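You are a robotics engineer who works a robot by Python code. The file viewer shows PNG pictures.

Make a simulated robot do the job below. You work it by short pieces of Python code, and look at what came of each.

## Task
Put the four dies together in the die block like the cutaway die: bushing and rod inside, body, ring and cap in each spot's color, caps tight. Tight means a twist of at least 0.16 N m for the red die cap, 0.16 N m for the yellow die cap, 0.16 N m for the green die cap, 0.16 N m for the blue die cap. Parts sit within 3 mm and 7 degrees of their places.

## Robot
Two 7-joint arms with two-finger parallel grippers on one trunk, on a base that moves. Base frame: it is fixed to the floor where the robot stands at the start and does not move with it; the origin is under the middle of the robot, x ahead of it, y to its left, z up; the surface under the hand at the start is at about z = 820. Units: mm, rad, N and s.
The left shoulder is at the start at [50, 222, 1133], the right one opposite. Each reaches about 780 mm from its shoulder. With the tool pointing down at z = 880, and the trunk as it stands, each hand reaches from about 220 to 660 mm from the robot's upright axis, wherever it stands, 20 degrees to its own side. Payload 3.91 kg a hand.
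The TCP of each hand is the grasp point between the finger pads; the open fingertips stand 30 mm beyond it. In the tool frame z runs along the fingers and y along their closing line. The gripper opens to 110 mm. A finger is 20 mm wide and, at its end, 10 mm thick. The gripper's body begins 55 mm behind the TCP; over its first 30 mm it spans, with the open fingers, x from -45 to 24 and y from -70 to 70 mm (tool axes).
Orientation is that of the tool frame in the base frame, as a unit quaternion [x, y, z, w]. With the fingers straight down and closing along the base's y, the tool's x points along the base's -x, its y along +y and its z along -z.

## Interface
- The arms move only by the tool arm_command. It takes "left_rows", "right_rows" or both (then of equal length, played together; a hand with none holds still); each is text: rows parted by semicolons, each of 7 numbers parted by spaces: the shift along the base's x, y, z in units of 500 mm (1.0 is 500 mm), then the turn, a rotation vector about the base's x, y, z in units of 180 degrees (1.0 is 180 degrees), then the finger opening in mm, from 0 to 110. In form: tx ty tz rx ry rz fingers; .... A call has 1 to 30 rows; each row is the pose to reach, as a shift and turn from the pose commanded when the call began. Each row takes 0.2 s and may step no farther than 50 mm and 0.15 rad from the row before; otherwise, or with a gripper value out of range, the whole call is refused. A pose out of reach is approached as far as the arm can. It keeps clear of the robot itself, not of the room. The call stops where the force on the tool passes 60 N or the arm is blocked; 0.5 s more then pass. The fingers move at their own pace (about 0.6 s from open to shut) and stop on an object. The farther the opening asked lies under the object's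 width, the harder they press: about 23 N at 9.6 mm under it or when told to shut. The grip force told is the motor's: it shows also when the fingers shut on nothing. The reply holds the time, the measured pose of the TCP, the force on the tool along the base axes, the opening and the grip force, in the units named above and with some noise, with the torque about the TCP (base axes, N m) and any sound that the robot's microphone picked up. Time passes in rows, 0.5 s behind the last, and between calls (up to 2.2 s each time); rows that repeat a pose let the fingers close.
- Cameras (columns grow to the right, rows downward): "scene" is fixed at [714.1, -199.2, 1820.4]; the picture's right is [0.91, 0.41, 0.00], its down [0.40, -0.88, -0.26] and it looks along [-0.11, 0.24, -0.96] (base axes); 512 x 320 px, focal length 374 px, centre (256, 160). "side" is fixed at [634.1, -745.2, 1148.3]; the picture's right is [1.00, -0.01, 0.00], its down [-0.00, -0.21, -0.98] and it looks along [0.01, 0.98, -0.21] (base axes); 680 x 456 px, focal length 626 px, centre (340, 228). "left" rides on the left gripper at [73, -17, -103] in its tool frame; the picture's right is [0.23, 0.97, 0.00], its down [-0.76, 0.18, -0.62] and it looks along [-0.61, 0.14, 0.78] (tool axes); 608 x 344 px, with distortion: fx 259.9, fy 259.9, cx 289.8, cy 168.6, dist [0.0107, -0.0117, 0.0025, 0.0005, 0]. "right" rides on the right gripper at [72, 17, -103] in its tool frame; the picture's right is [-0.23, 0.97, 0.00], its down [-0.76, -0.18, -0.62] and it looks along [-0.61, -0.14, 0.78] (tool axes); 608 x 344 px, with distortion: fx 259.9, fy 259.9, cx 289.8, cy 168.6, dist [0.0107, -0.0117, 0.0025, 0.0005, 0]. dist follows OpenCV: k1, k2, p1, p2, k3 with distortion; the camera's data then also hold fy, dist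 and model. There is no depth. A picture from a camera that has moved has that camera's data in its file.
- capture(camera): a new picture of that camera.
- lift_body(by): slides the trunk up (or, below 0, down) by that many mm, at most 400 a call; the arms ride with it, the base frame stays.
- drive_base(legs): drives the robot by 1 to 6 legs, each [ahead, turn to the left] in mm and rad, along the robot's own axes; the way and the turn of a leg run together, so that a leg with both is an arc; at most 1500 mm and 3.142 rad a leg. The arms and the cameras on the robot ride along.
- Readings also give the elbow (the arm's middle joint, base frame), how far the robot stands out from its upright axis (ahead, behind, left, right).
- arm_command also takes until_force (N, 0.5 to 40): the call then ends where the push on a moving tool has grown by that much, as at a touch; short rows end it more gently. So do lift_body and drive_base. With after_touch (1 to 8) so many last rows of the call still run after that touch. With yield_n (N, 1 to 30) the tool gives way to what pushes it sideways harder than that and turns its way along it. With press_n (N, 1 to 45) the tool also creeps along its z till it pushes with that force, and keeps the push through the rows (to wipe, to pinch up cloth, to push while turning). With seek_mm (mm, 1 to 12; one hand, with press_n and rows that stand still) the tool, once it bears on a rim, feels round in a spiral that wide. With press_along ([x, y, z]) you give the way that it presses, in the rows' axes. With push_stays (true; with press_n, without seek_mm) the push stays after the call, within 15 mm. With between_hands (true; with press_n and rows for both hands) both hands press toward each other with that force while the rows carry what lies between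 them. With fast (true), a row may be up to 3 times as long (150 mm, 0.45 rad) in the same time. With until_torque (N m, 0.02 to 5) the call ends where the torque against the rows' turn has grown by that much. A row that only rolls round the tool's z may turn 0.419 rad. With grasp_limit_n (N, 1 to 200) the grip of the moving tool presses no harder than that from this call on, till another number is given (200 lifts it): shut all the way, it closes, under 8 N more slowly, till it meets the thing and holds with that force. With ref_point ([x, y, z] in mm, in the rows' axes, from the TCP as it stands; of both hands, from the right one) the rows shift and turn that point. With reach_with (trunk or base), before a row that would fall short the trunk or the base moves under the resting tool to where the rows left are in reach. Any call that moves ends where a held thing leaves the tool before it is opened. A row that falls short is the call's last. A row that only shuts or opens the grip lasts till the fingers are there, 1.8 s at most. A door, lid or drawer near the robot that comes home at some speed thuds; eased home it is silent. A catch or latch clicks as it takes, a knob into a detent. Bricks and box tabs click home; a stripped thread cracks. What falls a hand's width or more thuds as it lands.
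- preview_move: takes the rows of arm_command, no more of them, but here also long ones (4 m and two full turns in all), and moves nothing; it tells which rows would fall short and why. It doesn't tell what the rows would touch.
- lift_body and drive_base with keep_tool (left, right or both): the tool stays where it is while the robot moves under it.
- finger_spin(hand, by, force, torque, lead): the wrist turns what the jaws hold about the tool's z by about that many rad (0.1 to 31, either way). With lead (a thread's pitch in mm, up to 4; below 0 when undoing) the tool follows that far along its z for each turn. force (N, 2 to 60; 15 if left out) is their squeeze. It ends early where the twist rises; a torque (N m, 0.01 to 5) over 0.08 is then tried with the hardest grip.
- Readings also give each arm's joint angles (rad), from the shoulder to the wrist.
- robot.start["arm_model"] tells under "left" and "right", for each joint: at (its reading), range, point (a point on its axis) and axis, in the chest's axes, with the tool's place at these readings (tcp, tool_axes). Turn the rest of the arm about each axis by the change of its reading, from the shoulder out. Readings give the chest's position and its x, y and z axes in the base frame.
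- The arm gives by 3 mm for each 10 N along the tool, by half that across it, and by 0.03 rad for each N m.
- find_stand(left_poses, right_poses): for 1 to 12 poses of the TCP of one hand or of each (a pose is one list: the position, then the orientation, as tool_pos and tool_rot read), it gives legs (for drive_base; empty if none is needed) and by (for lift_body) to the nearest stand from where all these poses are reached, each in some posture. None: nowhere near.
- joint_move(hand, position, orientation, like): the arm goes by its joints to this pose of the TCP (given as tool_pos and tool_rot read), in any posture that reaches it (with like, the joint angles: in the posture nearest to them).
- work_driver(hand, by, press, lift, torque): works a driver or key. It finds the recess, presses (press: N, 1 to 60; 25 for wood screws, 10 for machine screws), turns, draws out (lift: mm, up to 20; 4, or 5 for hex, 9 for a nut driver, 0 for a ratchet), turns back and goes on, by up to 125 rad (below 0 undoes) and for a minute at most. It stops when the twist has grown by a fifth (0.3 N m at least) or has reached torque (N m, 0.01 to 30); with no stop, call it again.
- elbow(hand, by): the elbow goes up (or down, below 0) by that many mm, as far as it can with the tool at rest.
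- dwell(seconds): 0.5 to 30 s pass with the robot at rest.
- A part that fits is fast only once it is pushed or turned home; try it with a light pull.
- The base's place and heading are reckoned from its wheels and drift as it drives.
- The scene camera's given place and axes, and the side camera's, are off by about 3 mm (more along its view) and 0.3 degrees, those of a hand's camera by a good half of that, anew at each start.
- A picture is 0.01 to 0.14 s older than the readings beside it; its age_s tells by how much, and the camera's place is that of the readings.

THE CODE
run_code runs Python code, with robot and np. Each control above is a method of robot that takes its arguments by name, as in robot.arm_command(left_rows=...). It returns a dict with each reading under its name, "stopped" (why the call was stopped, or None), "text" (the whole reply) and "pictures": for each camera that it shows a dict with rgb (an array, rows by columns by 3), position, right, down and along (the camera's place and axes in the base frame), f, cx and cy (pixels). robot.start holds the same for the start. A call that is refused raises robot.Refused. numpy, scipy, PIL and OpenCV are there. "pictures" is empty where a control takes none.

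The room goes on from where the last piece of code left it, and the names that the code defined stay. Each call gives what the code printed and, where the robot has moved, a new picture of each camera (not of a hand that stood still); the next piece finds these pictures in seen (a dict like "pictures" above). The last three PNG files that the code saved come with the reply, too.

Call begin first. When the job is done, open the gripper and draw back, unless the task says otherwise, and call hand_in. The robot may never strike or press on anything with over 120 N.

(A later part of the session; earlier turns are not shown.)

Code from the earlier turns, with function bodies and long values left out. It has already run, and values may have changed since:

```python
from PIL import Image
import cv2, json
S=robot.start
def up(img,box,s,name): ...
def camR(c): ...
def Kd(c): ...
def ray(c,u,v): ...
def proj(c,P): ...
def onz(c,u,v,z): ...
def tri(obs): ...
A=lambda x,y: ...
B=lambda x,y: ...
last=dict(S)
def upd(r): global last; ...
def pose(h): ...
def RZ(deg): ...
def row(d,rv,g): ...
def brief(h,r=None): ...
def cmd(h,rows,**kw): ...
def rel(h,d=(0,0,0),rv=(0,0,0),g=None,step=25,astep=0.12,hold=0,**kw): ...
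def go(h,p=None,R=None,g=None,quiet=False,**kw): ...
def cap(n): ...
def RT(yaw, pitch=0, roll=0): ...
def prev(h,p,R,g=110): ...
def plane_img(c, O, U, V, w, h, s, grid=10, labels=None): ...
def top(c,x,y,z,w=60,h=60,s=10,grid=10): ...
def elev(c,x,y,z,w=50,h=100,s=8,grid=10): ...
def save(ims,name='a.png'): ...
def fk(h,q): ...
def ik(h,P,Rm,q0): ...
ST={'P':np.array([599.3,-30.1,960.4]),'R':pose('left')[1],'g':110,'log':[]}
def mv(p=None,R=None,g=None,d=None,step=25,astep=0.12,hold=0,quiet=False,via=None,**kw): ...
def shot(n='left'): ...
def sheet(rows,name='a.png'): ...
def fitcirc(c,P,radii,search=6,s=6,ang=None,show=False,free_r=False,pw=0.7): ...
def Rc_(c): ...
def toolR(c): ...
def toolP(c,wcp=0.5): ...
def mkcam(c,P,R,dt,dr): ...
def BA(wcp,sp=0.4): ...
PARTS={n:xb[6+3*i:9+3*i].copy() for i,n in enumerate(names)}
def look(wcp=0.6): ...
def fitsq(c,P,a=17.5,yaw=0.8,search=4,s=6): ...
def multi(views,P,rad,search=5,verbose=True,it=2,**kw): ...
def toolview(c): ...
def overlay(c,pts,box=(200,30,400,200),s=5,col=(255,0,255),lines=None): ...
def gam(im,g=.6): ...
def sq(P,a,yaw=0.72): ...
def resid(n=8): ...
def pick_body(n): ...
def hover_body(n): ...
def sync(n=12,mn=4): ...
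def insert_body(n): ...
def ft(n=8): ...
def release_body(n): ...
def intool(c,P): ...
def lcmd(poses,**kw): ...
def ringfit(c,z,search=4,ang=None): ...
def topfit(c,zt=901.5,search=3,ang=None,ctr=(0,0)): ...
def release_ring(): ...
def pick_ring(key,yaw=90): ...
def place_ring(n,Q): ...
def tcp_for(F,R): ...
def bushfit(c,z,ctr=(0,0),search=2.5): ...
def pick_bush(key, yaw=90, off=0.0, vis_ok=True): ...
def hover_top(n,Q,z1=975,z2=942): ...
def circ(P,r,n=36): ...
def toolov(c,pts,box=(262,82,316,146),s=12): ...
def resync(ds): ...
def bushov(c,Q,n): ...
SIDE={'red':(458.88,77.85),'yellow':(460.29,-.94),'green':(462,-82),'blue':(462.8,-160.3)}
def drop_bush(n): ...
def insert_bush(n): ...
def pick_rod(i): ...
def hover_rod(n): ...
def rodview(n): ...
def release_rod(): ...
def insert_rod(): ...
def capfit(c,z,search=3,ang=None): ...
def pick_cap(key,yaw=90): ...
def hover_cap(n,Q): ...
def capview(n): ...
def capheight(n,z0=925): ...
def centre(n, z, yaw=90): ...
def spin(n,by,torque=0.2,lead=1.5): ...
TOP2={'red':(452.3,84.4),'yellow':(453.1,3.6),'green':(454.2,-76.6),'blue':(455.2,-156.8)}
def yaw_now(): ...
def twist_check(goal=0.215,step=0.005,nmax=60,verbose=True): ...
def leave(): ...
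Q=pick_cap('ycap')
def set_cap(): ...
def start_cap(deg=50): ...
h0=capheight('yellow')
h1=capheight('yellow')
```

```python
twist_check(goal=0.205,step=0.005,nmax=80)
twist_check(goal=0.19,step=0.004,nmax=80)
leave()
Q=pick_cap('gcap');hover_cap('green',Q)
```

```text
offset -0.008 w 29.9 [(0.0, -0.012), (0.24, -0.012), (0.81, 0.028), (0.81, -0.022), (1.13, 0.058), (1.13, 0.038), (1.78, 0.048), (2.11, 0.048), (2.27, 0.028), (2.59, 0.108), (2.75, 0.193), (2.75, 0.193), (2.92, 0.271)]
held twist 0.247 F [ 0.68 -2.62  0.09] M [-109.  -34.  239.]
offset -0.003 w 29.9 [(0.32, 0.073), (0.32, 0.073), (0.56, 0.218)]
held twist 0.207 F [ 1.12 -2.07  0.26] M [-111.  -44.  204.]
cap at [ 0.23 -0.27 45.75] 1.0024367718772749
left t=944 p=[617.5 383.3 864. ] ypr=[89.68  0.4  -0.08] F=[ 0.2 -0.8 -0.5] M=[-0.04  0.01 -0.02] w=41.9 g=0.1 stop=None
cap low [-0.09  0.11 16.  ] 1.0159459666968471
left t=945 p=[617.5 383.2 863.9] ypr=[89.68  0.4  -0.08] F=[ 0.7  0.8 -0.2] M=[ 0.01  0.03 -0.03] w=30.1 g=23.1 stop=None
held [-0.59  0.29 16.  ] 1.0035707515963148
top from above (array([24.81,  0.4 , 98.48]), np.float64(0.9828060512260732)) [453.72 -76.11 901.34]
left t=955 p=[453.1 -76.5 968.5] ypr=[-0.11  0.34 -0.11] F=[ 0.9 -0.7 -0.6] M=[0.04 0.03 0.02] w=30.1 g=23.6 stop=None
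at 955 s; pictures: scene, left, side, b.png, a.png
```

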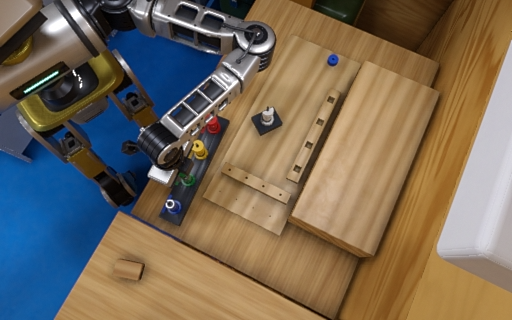

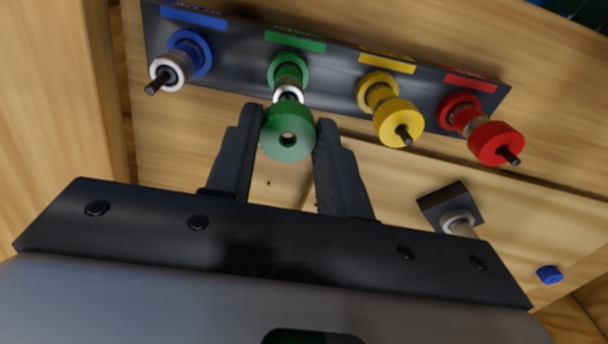

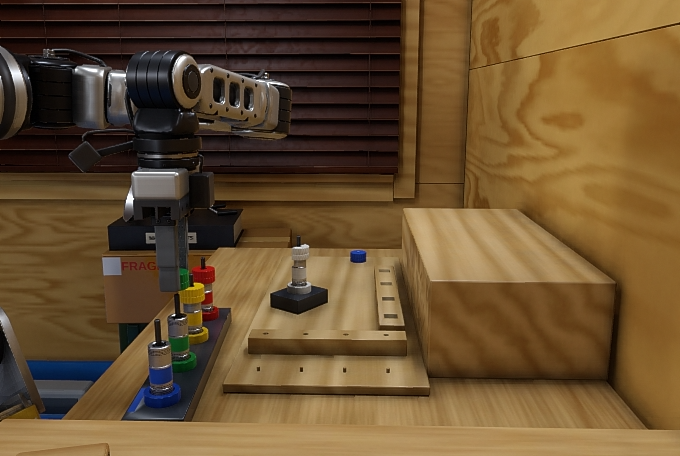

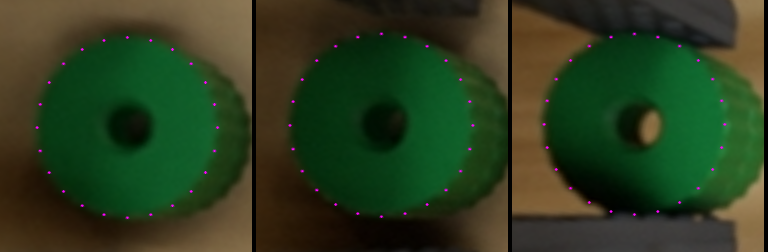

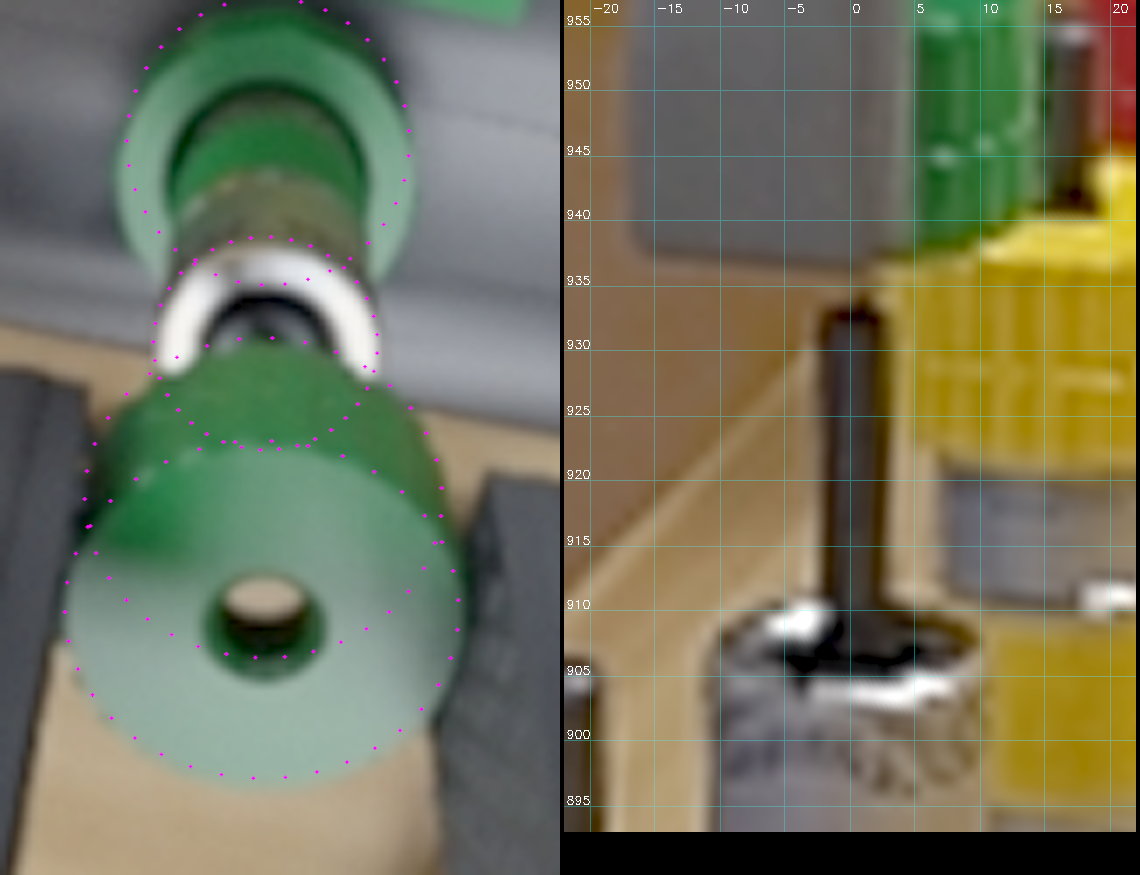

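```python
mv(d=(0.4,0.1,0),quiet=True)
set_cap()
start_cap(65)
centre('green',930.5)
h0=capheight('green')
r=spin('green',23)
centre('green',927.5)
h1=capheight('green');save([h0,h1])
```

```text
left t=962 p=[453.8 -76.7 931.5] ypr=[-0.11  0.34 -0.  ] F=[-0.2 -0.7  0.6] M=[ 0.03 -0.02 -0.01] w=30.1 g=23.3 stop=stopped in row 17 (left hand): the force on the tool changed by as much as was asked; the commanded pose now lies on the row's line, as far along as the tool got
(array([-0.35,  0.55,  0.05]), array([ 15.,   5., -15.]))
left t=966 p=[453.9 -76.6 931.2] ypr=[-65.09   0.25  -0.03] F=[ 0.  -0.2  2.2] M=[-0.02 -0.01  0.  ] w=30.1 g=22.7 stop=None
left t=974 p=[454.4 -77.  929.6] ypr=[90.08  0.   -0.32] F=[-0.3 -0.6 -0.4] M=[-0.01 -0.04 -0.03] w=44.4 g=0.0 stop=None
sync [-0.02  0.27 -1.5 ] [ 0.    0.32 -0.32] cap in tool (array([-1.38,  0.74, 16.  ]), np.float64(1.0145840911050978))
left t=1039 p=[453.4 -75.5 925.5] ypr=[30.96 -0.49 -0.37] F=[ 0.   0.  -0.8] M=[0.02 0.01 0.  ] w=46.5 g=0.0 stop=the twist at the wrist rose to the torque asked for
: 1
fingers rolled: 17.488
strokes: 8
stopped: the twist at the wrist rose to the torque asked for
left t=1044 p=[453.8 -76.3 927.9] ypr=[90.16  0.16  0.16] F=[ 0.2 -0.8  0.8] M=[ 0.01 -0.01  0.03] w=44.8 g=0.1 stop=None
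sync [-0.3  -0.45  0.78] [ 0.16 -0.32  0.24] cap in tool (array([-1.39,  1.06, 16.  ]), np.float64(1.0033424900314856))
at 1044 s; pictures: scene, left, side, a.png
```

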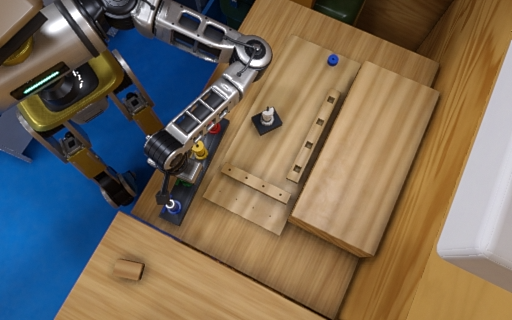

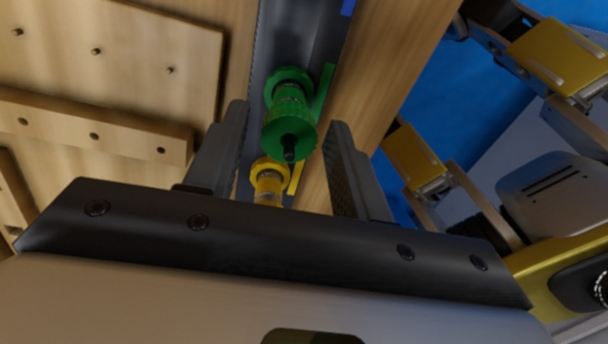

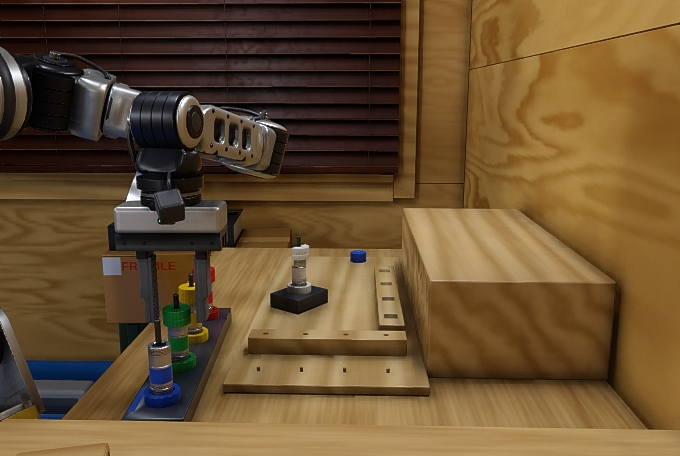

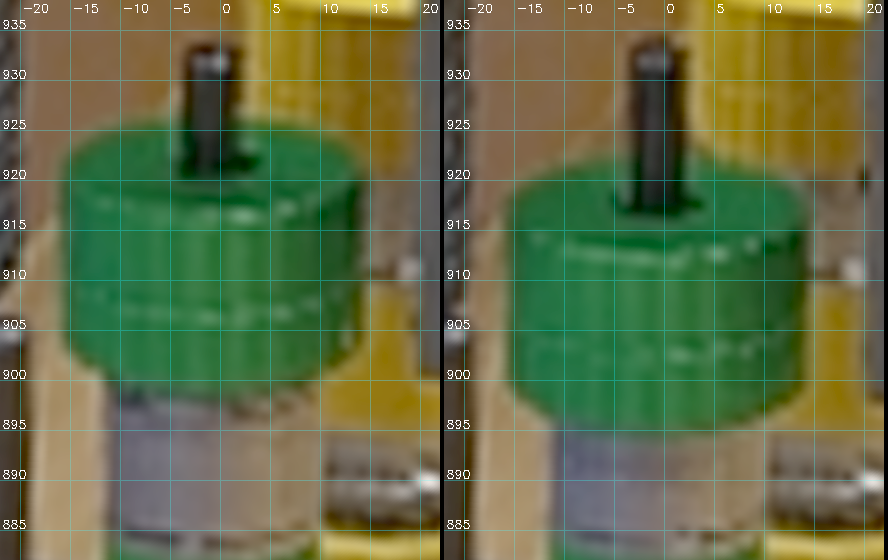

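```python
mv(d=ST['R'].apply([-1.0,0.8,0]),hold=1,quiet=True)
twist_check(goal=0.205,step=0.005,nmax=80)
twist_check(goal=0.19,step=0.004,nmax=80)
leave()
Q=pick_cap('bcap');hover_cap('blue',Q)
```

```text
offset 0.013 w 30.6 [(0.0, 0.007), (0.65, -0.023), (0.97, 0.037), (0.97, 0.007), (1.54, 0.027), (1.54, 0.017), (1.94, 0.027), (1.94, -0.003), (2.59, 0.037), (3.0, 0.017), (3.08, -0.043), (3.4, 0.007), (3.89, 0.057), (3.89, 0.007), (4.13, 0.077), (4.13, 0.107), (4.46, 0.197), (4.62, 0.209)]
held twist 0.215 F [-0.31  0.05  0.32] M [  1. -12. 228.]
offset -0.003 w 30.6 [(0.41, 0.146), (0.41, 0.113), (0.41, 0.206)]
held twist 0.215 F [-0.3  -0.31 -0.31] M [  2.  -8. 212.]
cap at [-0.62 -0.11 45.64] 1.0109585591206862
left t=1098 p=[680.2 417.  864. ] ypr=[89.6   0.08  0.24] F=[ 0.4 -0.4 -0.5] M=[-0.03  0.03 -0.05] w=42.3 g=0.1 stop=None
cap low [ 0.63  0.04 16.  ] 1.0146405803715115
left t=1100 p=[679.5 416.5 865. ] ypr=[89.51  0.41  0.08] F=[ 0.5  0.2 -0.3] M=[ 0.01 -0.03  0.01] w=30.1 g=23.1 stop=None
held [-1.32  0.25 16.  ] 0.9933289349680672
top from above (array([23.44, -0.95, 99.22]), np.float64(0.9907770882526792)) [ 455.69 -156.52  901.29]
left t=1110 p=[ 454.6 -156.2  967.5] ypr=[0.   0.23 0.  ] F=[-0.2  0.  -0.7] M=[-0.03 -0.01  0.  ] w=30.1 g=23.1 stop=None
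at 1110 s; pictures: scene, left, side, b.png, a.png
```

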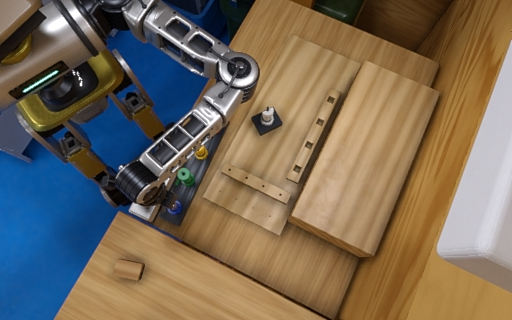

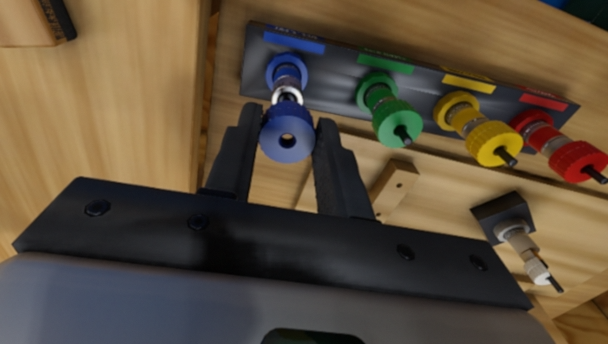

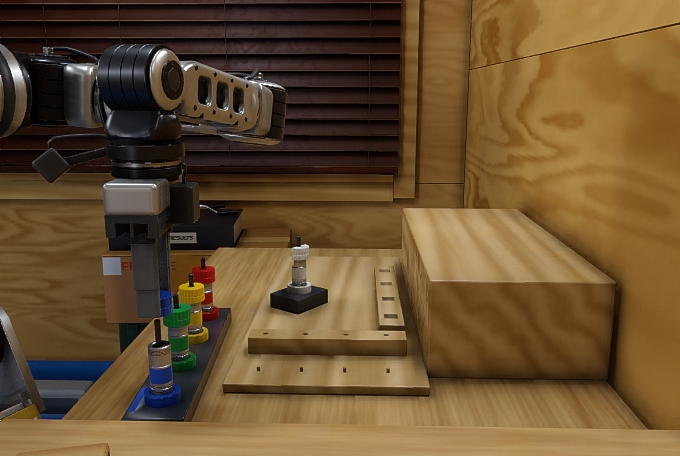

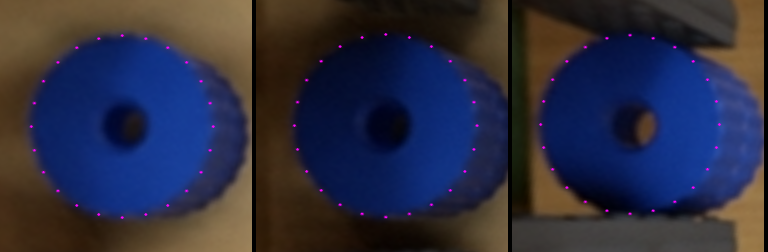

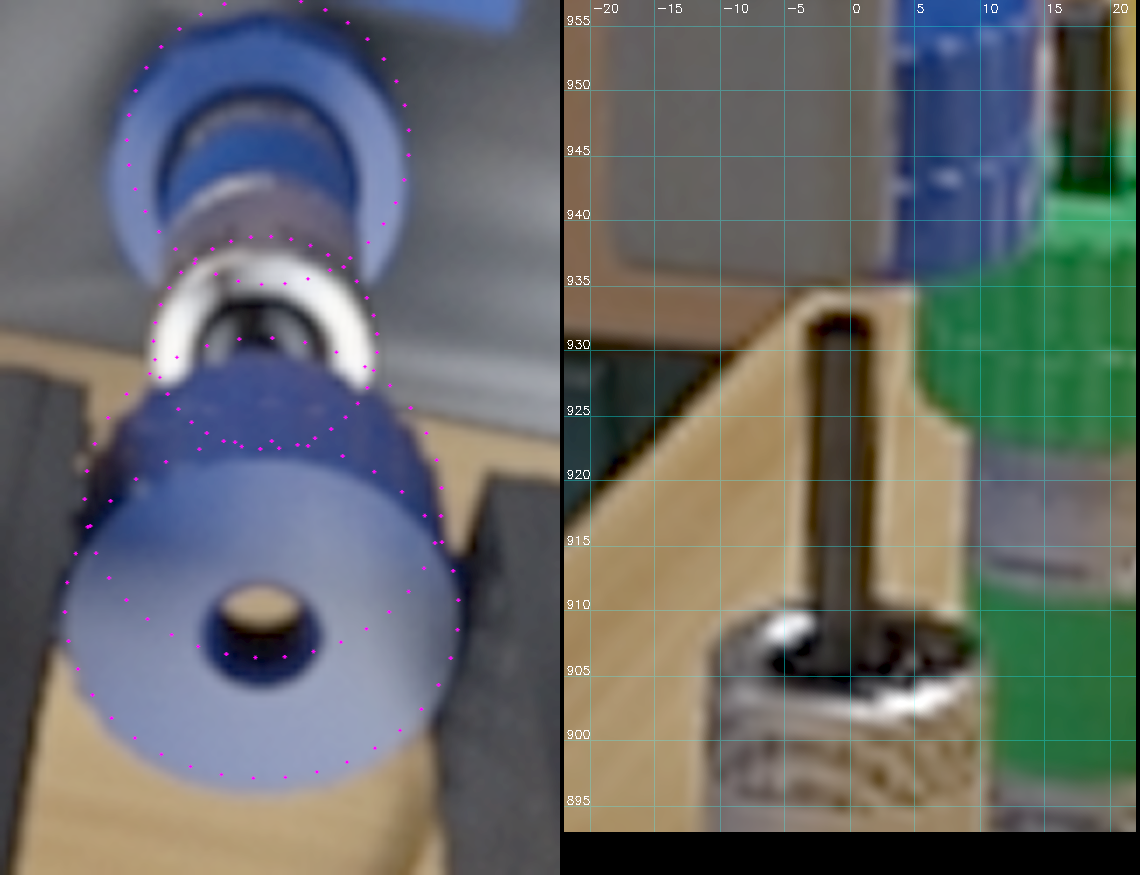

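```python
mv(d=(0.1,-0.3,0),quiet=True)
set_cap()
r=mv(R=RZ(-65),astep=0.1,press_n=3,until_torque=0.12,ref_point=[1.2,0,0]);assert not r['stopped']
mv(g=42,hold=2,quiet=True)
mv(R=RZ(90),astep=0.14,hold=1,quiet=True)
TOP2['blue']=(455.4,-156.5)
centre('blue',930.5)
h0=capheight('blue')
r=spin('blue',23)
centre('blue',927.5)
h1=capheight('blue');save([h0,h1])
```

```text
left t=1118 p=[ 454.3 -155.8  931.4] ypr=[0.   0.23 0.  ] F=[ 1.  -0.9 -0.1] M=[-0.02  0.02  0.02] w=30.1 g=22.4 stop=stopped in row 17 (left hand): the force on the tool changed by as much as was asked; the commanded pose now lies on the row's line, as far along as the tool got
(array([-0.05,  0.05,  0.55]), array([ 30.,   5., -10.]))
left t=1122 p=[ 455.3 -155.   931.3] ypr=[-65.25   0.44   0.26] F=[-0.5 -0.6  3. ] M=[0.03 0.02 0.04] w=30.1 g=23.2 stop=None
left t=1130 p=[ 454.9 -157.2  930.7] ypr=[89.84  0.    0.  ] F=[-0.2  0.   0.3] M=[0.   0.03 0.  ] w=43.4 g=0.1 stop=None
sync [-0.57 -0.05 -1.62] [-0.   -0.   -0.14] cap in tool (array([-1.59,  1.05, 16.  ]), np.float64(1.0234906250990146))
left t=1198 p=[ 454.3 -154.9  928.3] ypr=[ 9.52 -0.58  0.07] F=[-0.2 -0.5  0.7] M=[ 0.01 -0.02  0.  ] w=46.1 g=0.1 stop=the twist at the wrist rose to the torque asked for
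: 1
fingers rolled: 17.855
strokes: 8
stopped: the twist at the wrist rose to the torque asked for
left t=1202 p=[ 456.2 -157.2  928.7] ypr=[90.16  0.08 -0.08] F=[ 0.4 -0.4  0. ] M=[0.01 0.   0.03] w=43.9 g=0.1 stop=None
sync [ 0.63 -1.1  -0.15] [-0.08  0.08  0.2 ] cap in tool (array([-1.59,  0.48, 16.  ]), np.float64(1.0120917586737401))
at 1202 s; pictures: scene, left, side, a.png
```

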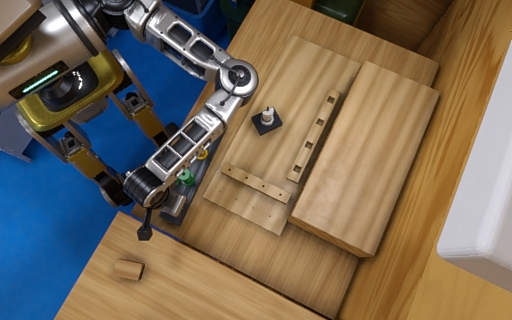

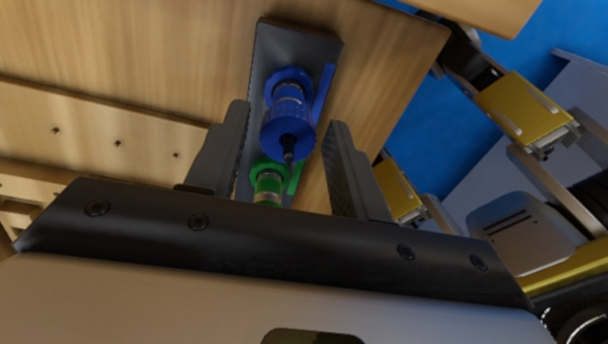

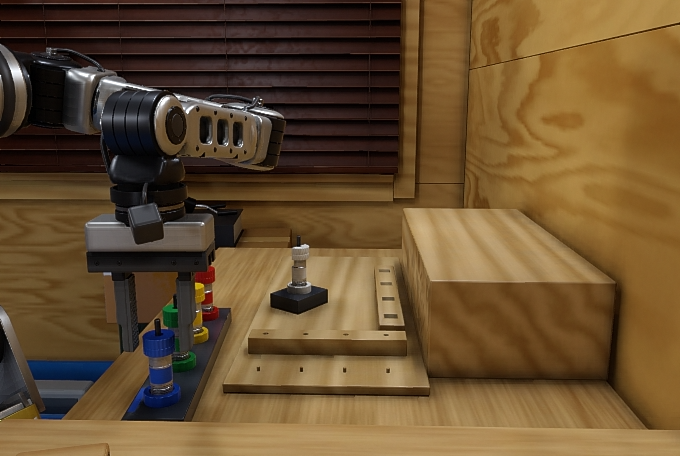

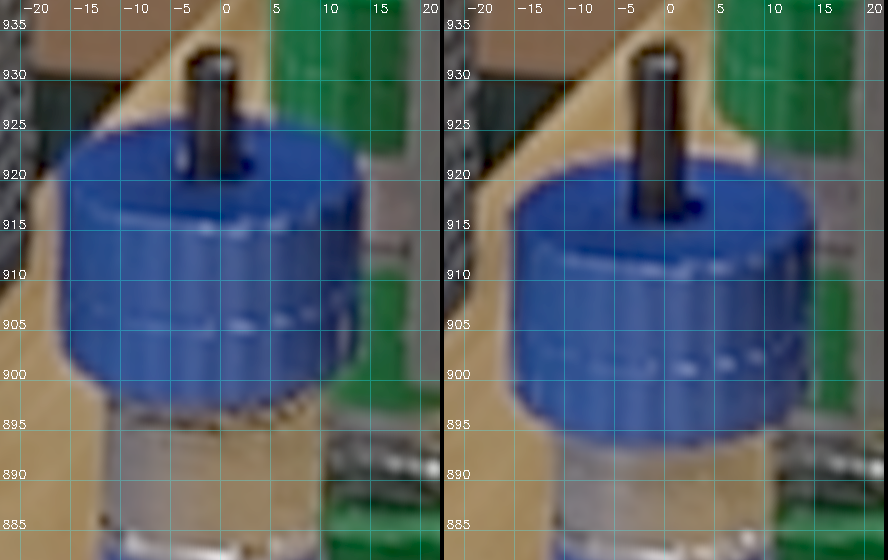

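```python
mv(d=ST['R'].apply([-1.1,0.3,0]),hold=1,quiet=True)
twist_check(goal=0.205,step=0.005,nmax=80)
twist_check(goal=0.19,step=0.004,nmax=80)
leave()
mv((470,-100,1010),RZ(0),g=110,hold=1,quiet=True);f1=look()
mv((470,30,1010),hold=1,quiet=True);f2=look()
mv((480,200,1080),RZ(0),hold=1)
s2=cap('side');s3=cap('scene')
save([gam(elev(s2,*p,890,40,104,7.5,5)) for p in SIDE.values()]+[gam(elev(s2,584.4,158,902,40,104,7.5,5))])
Image.fromarray(np.vstack([cv2.resize(f['rgb'][:200],None,fx=2.2,fy=2.2,interpolation=cv2.INTER_CUBIC) for f in (f1,f2)])).save('b.png')
save([cv2.resize(k['rgb'][20:300,100:400],None,fx=2.5,fy=2.5,interpolation=cv2.INTER_CUBIC) for k in (S['pictures']['scene'],s3)],'c.png')
```

```text
offset 0.007 w 30.2 [(0.4, 0.013), (0.4, 0.033), (0.97, 0.023), (0.97, -0.057), (1.3, 0.003), (1.94, -0.007), (1.94, -0.017), (2.43, -0.027), (2.43, 0.003), (2.92, 0.003), (3.56, 0.013), (3.4, -0.037), (3.73, 0.043), (3.97, 0.163), (3.97, 0.163), (4.13, 0.201), (4.62, 0.203), (4.62, 0.198), (4.94, 0.196), (5.68, 0.196), (5.68, 0.166), (6.0, 0.176), (6.32, 0.186), (6.65, 0.188), (6.97, 0.178), (7.13, 0.148), (7.29, 0.171), (7.87, 0.168), (8.03, 0.148), (8.28, 0.146), (8.67, 0.138), (9.08, 0.143), (9.25, 0.118), (9.57, 0.148), (9.82, 0.138), (9.98, 0.103), (10.55, 0.118), (10.87, 0.106), (11.2, 0.073), (11.36, 0.103), (11.77, 0.103), (12.18, 0.073), (12.5, 0.113), (12.5, 0.083), (12.82, 0.103), (13.24, 0.033), (13.65, 0.033), (13.97, 0.063), (13.97, 0.093), (14.54, 0.023), (14.95, 0.053), (14.95, 0.043), (15.12, 0.063), (15.69, 0.093), (15.85, 0.163), (15.85, 0.156), (16.01, 0.178), (16.67, 0.213)]
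held twist 0.193 F [-0.25  0.2  -0.05] M [  8.   3. 200.]
offset 0.008 w 29.4 [(0.25, 0.124), (0.25, 0.139), (0.41, 0.224)]
held twist 0.213 F [-0.29 -0.18 -0.05] M [  4.   0. 221.]
left t=1327 p=[ 478.4  200.5 1081.1] ypr=[-0.11 -0.   -0.34] F=[0.1 0.1 0. ] M=[-0.01  0.    0.01] w=109.8 g=0.2 stop=None
at 1327 s; pictures: scene, left, side, a.png, b.png, c.png
```

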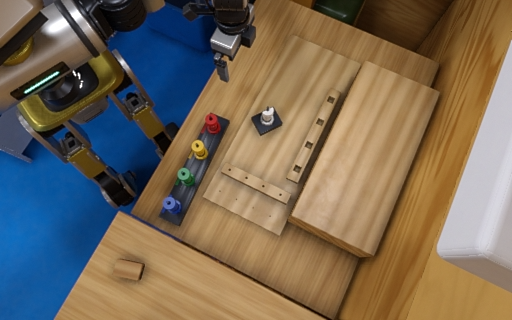

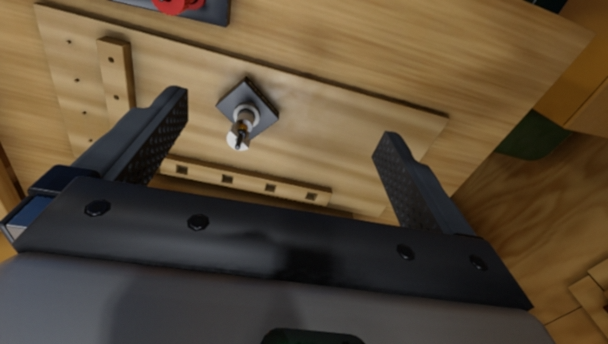

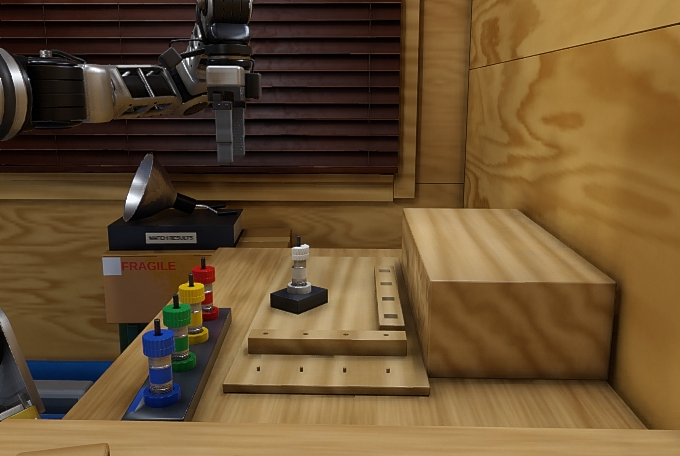

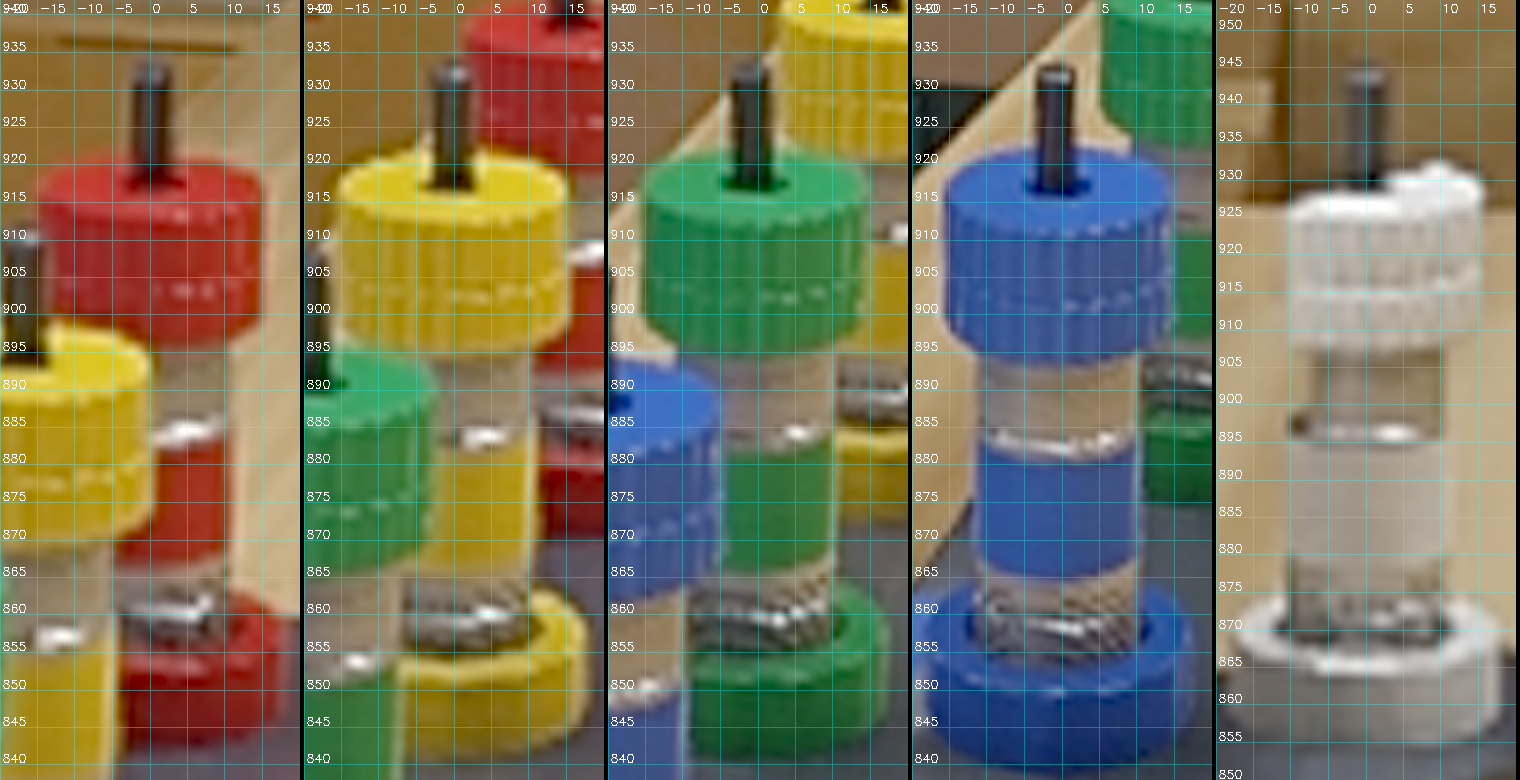

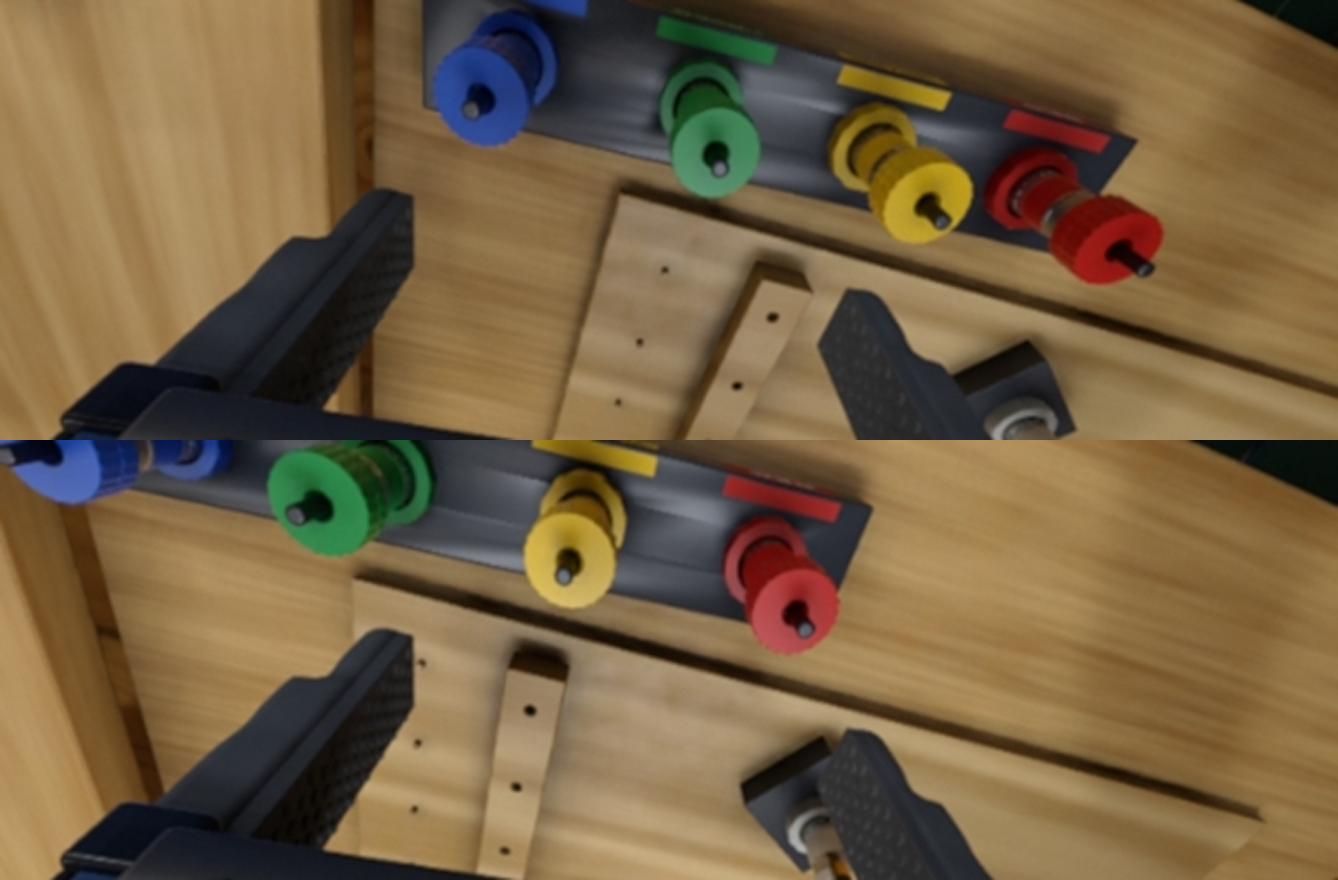

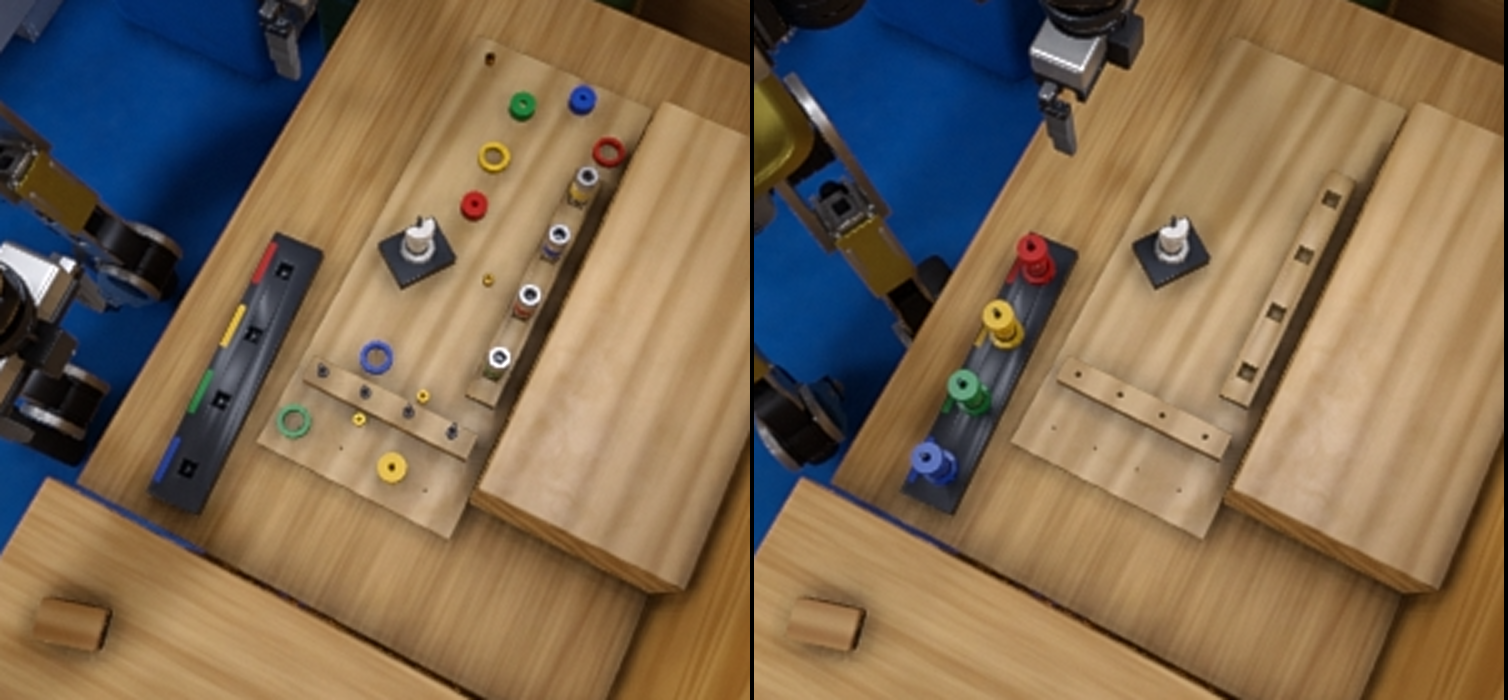

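Request:
hand_in()

```text
Handed in.
```

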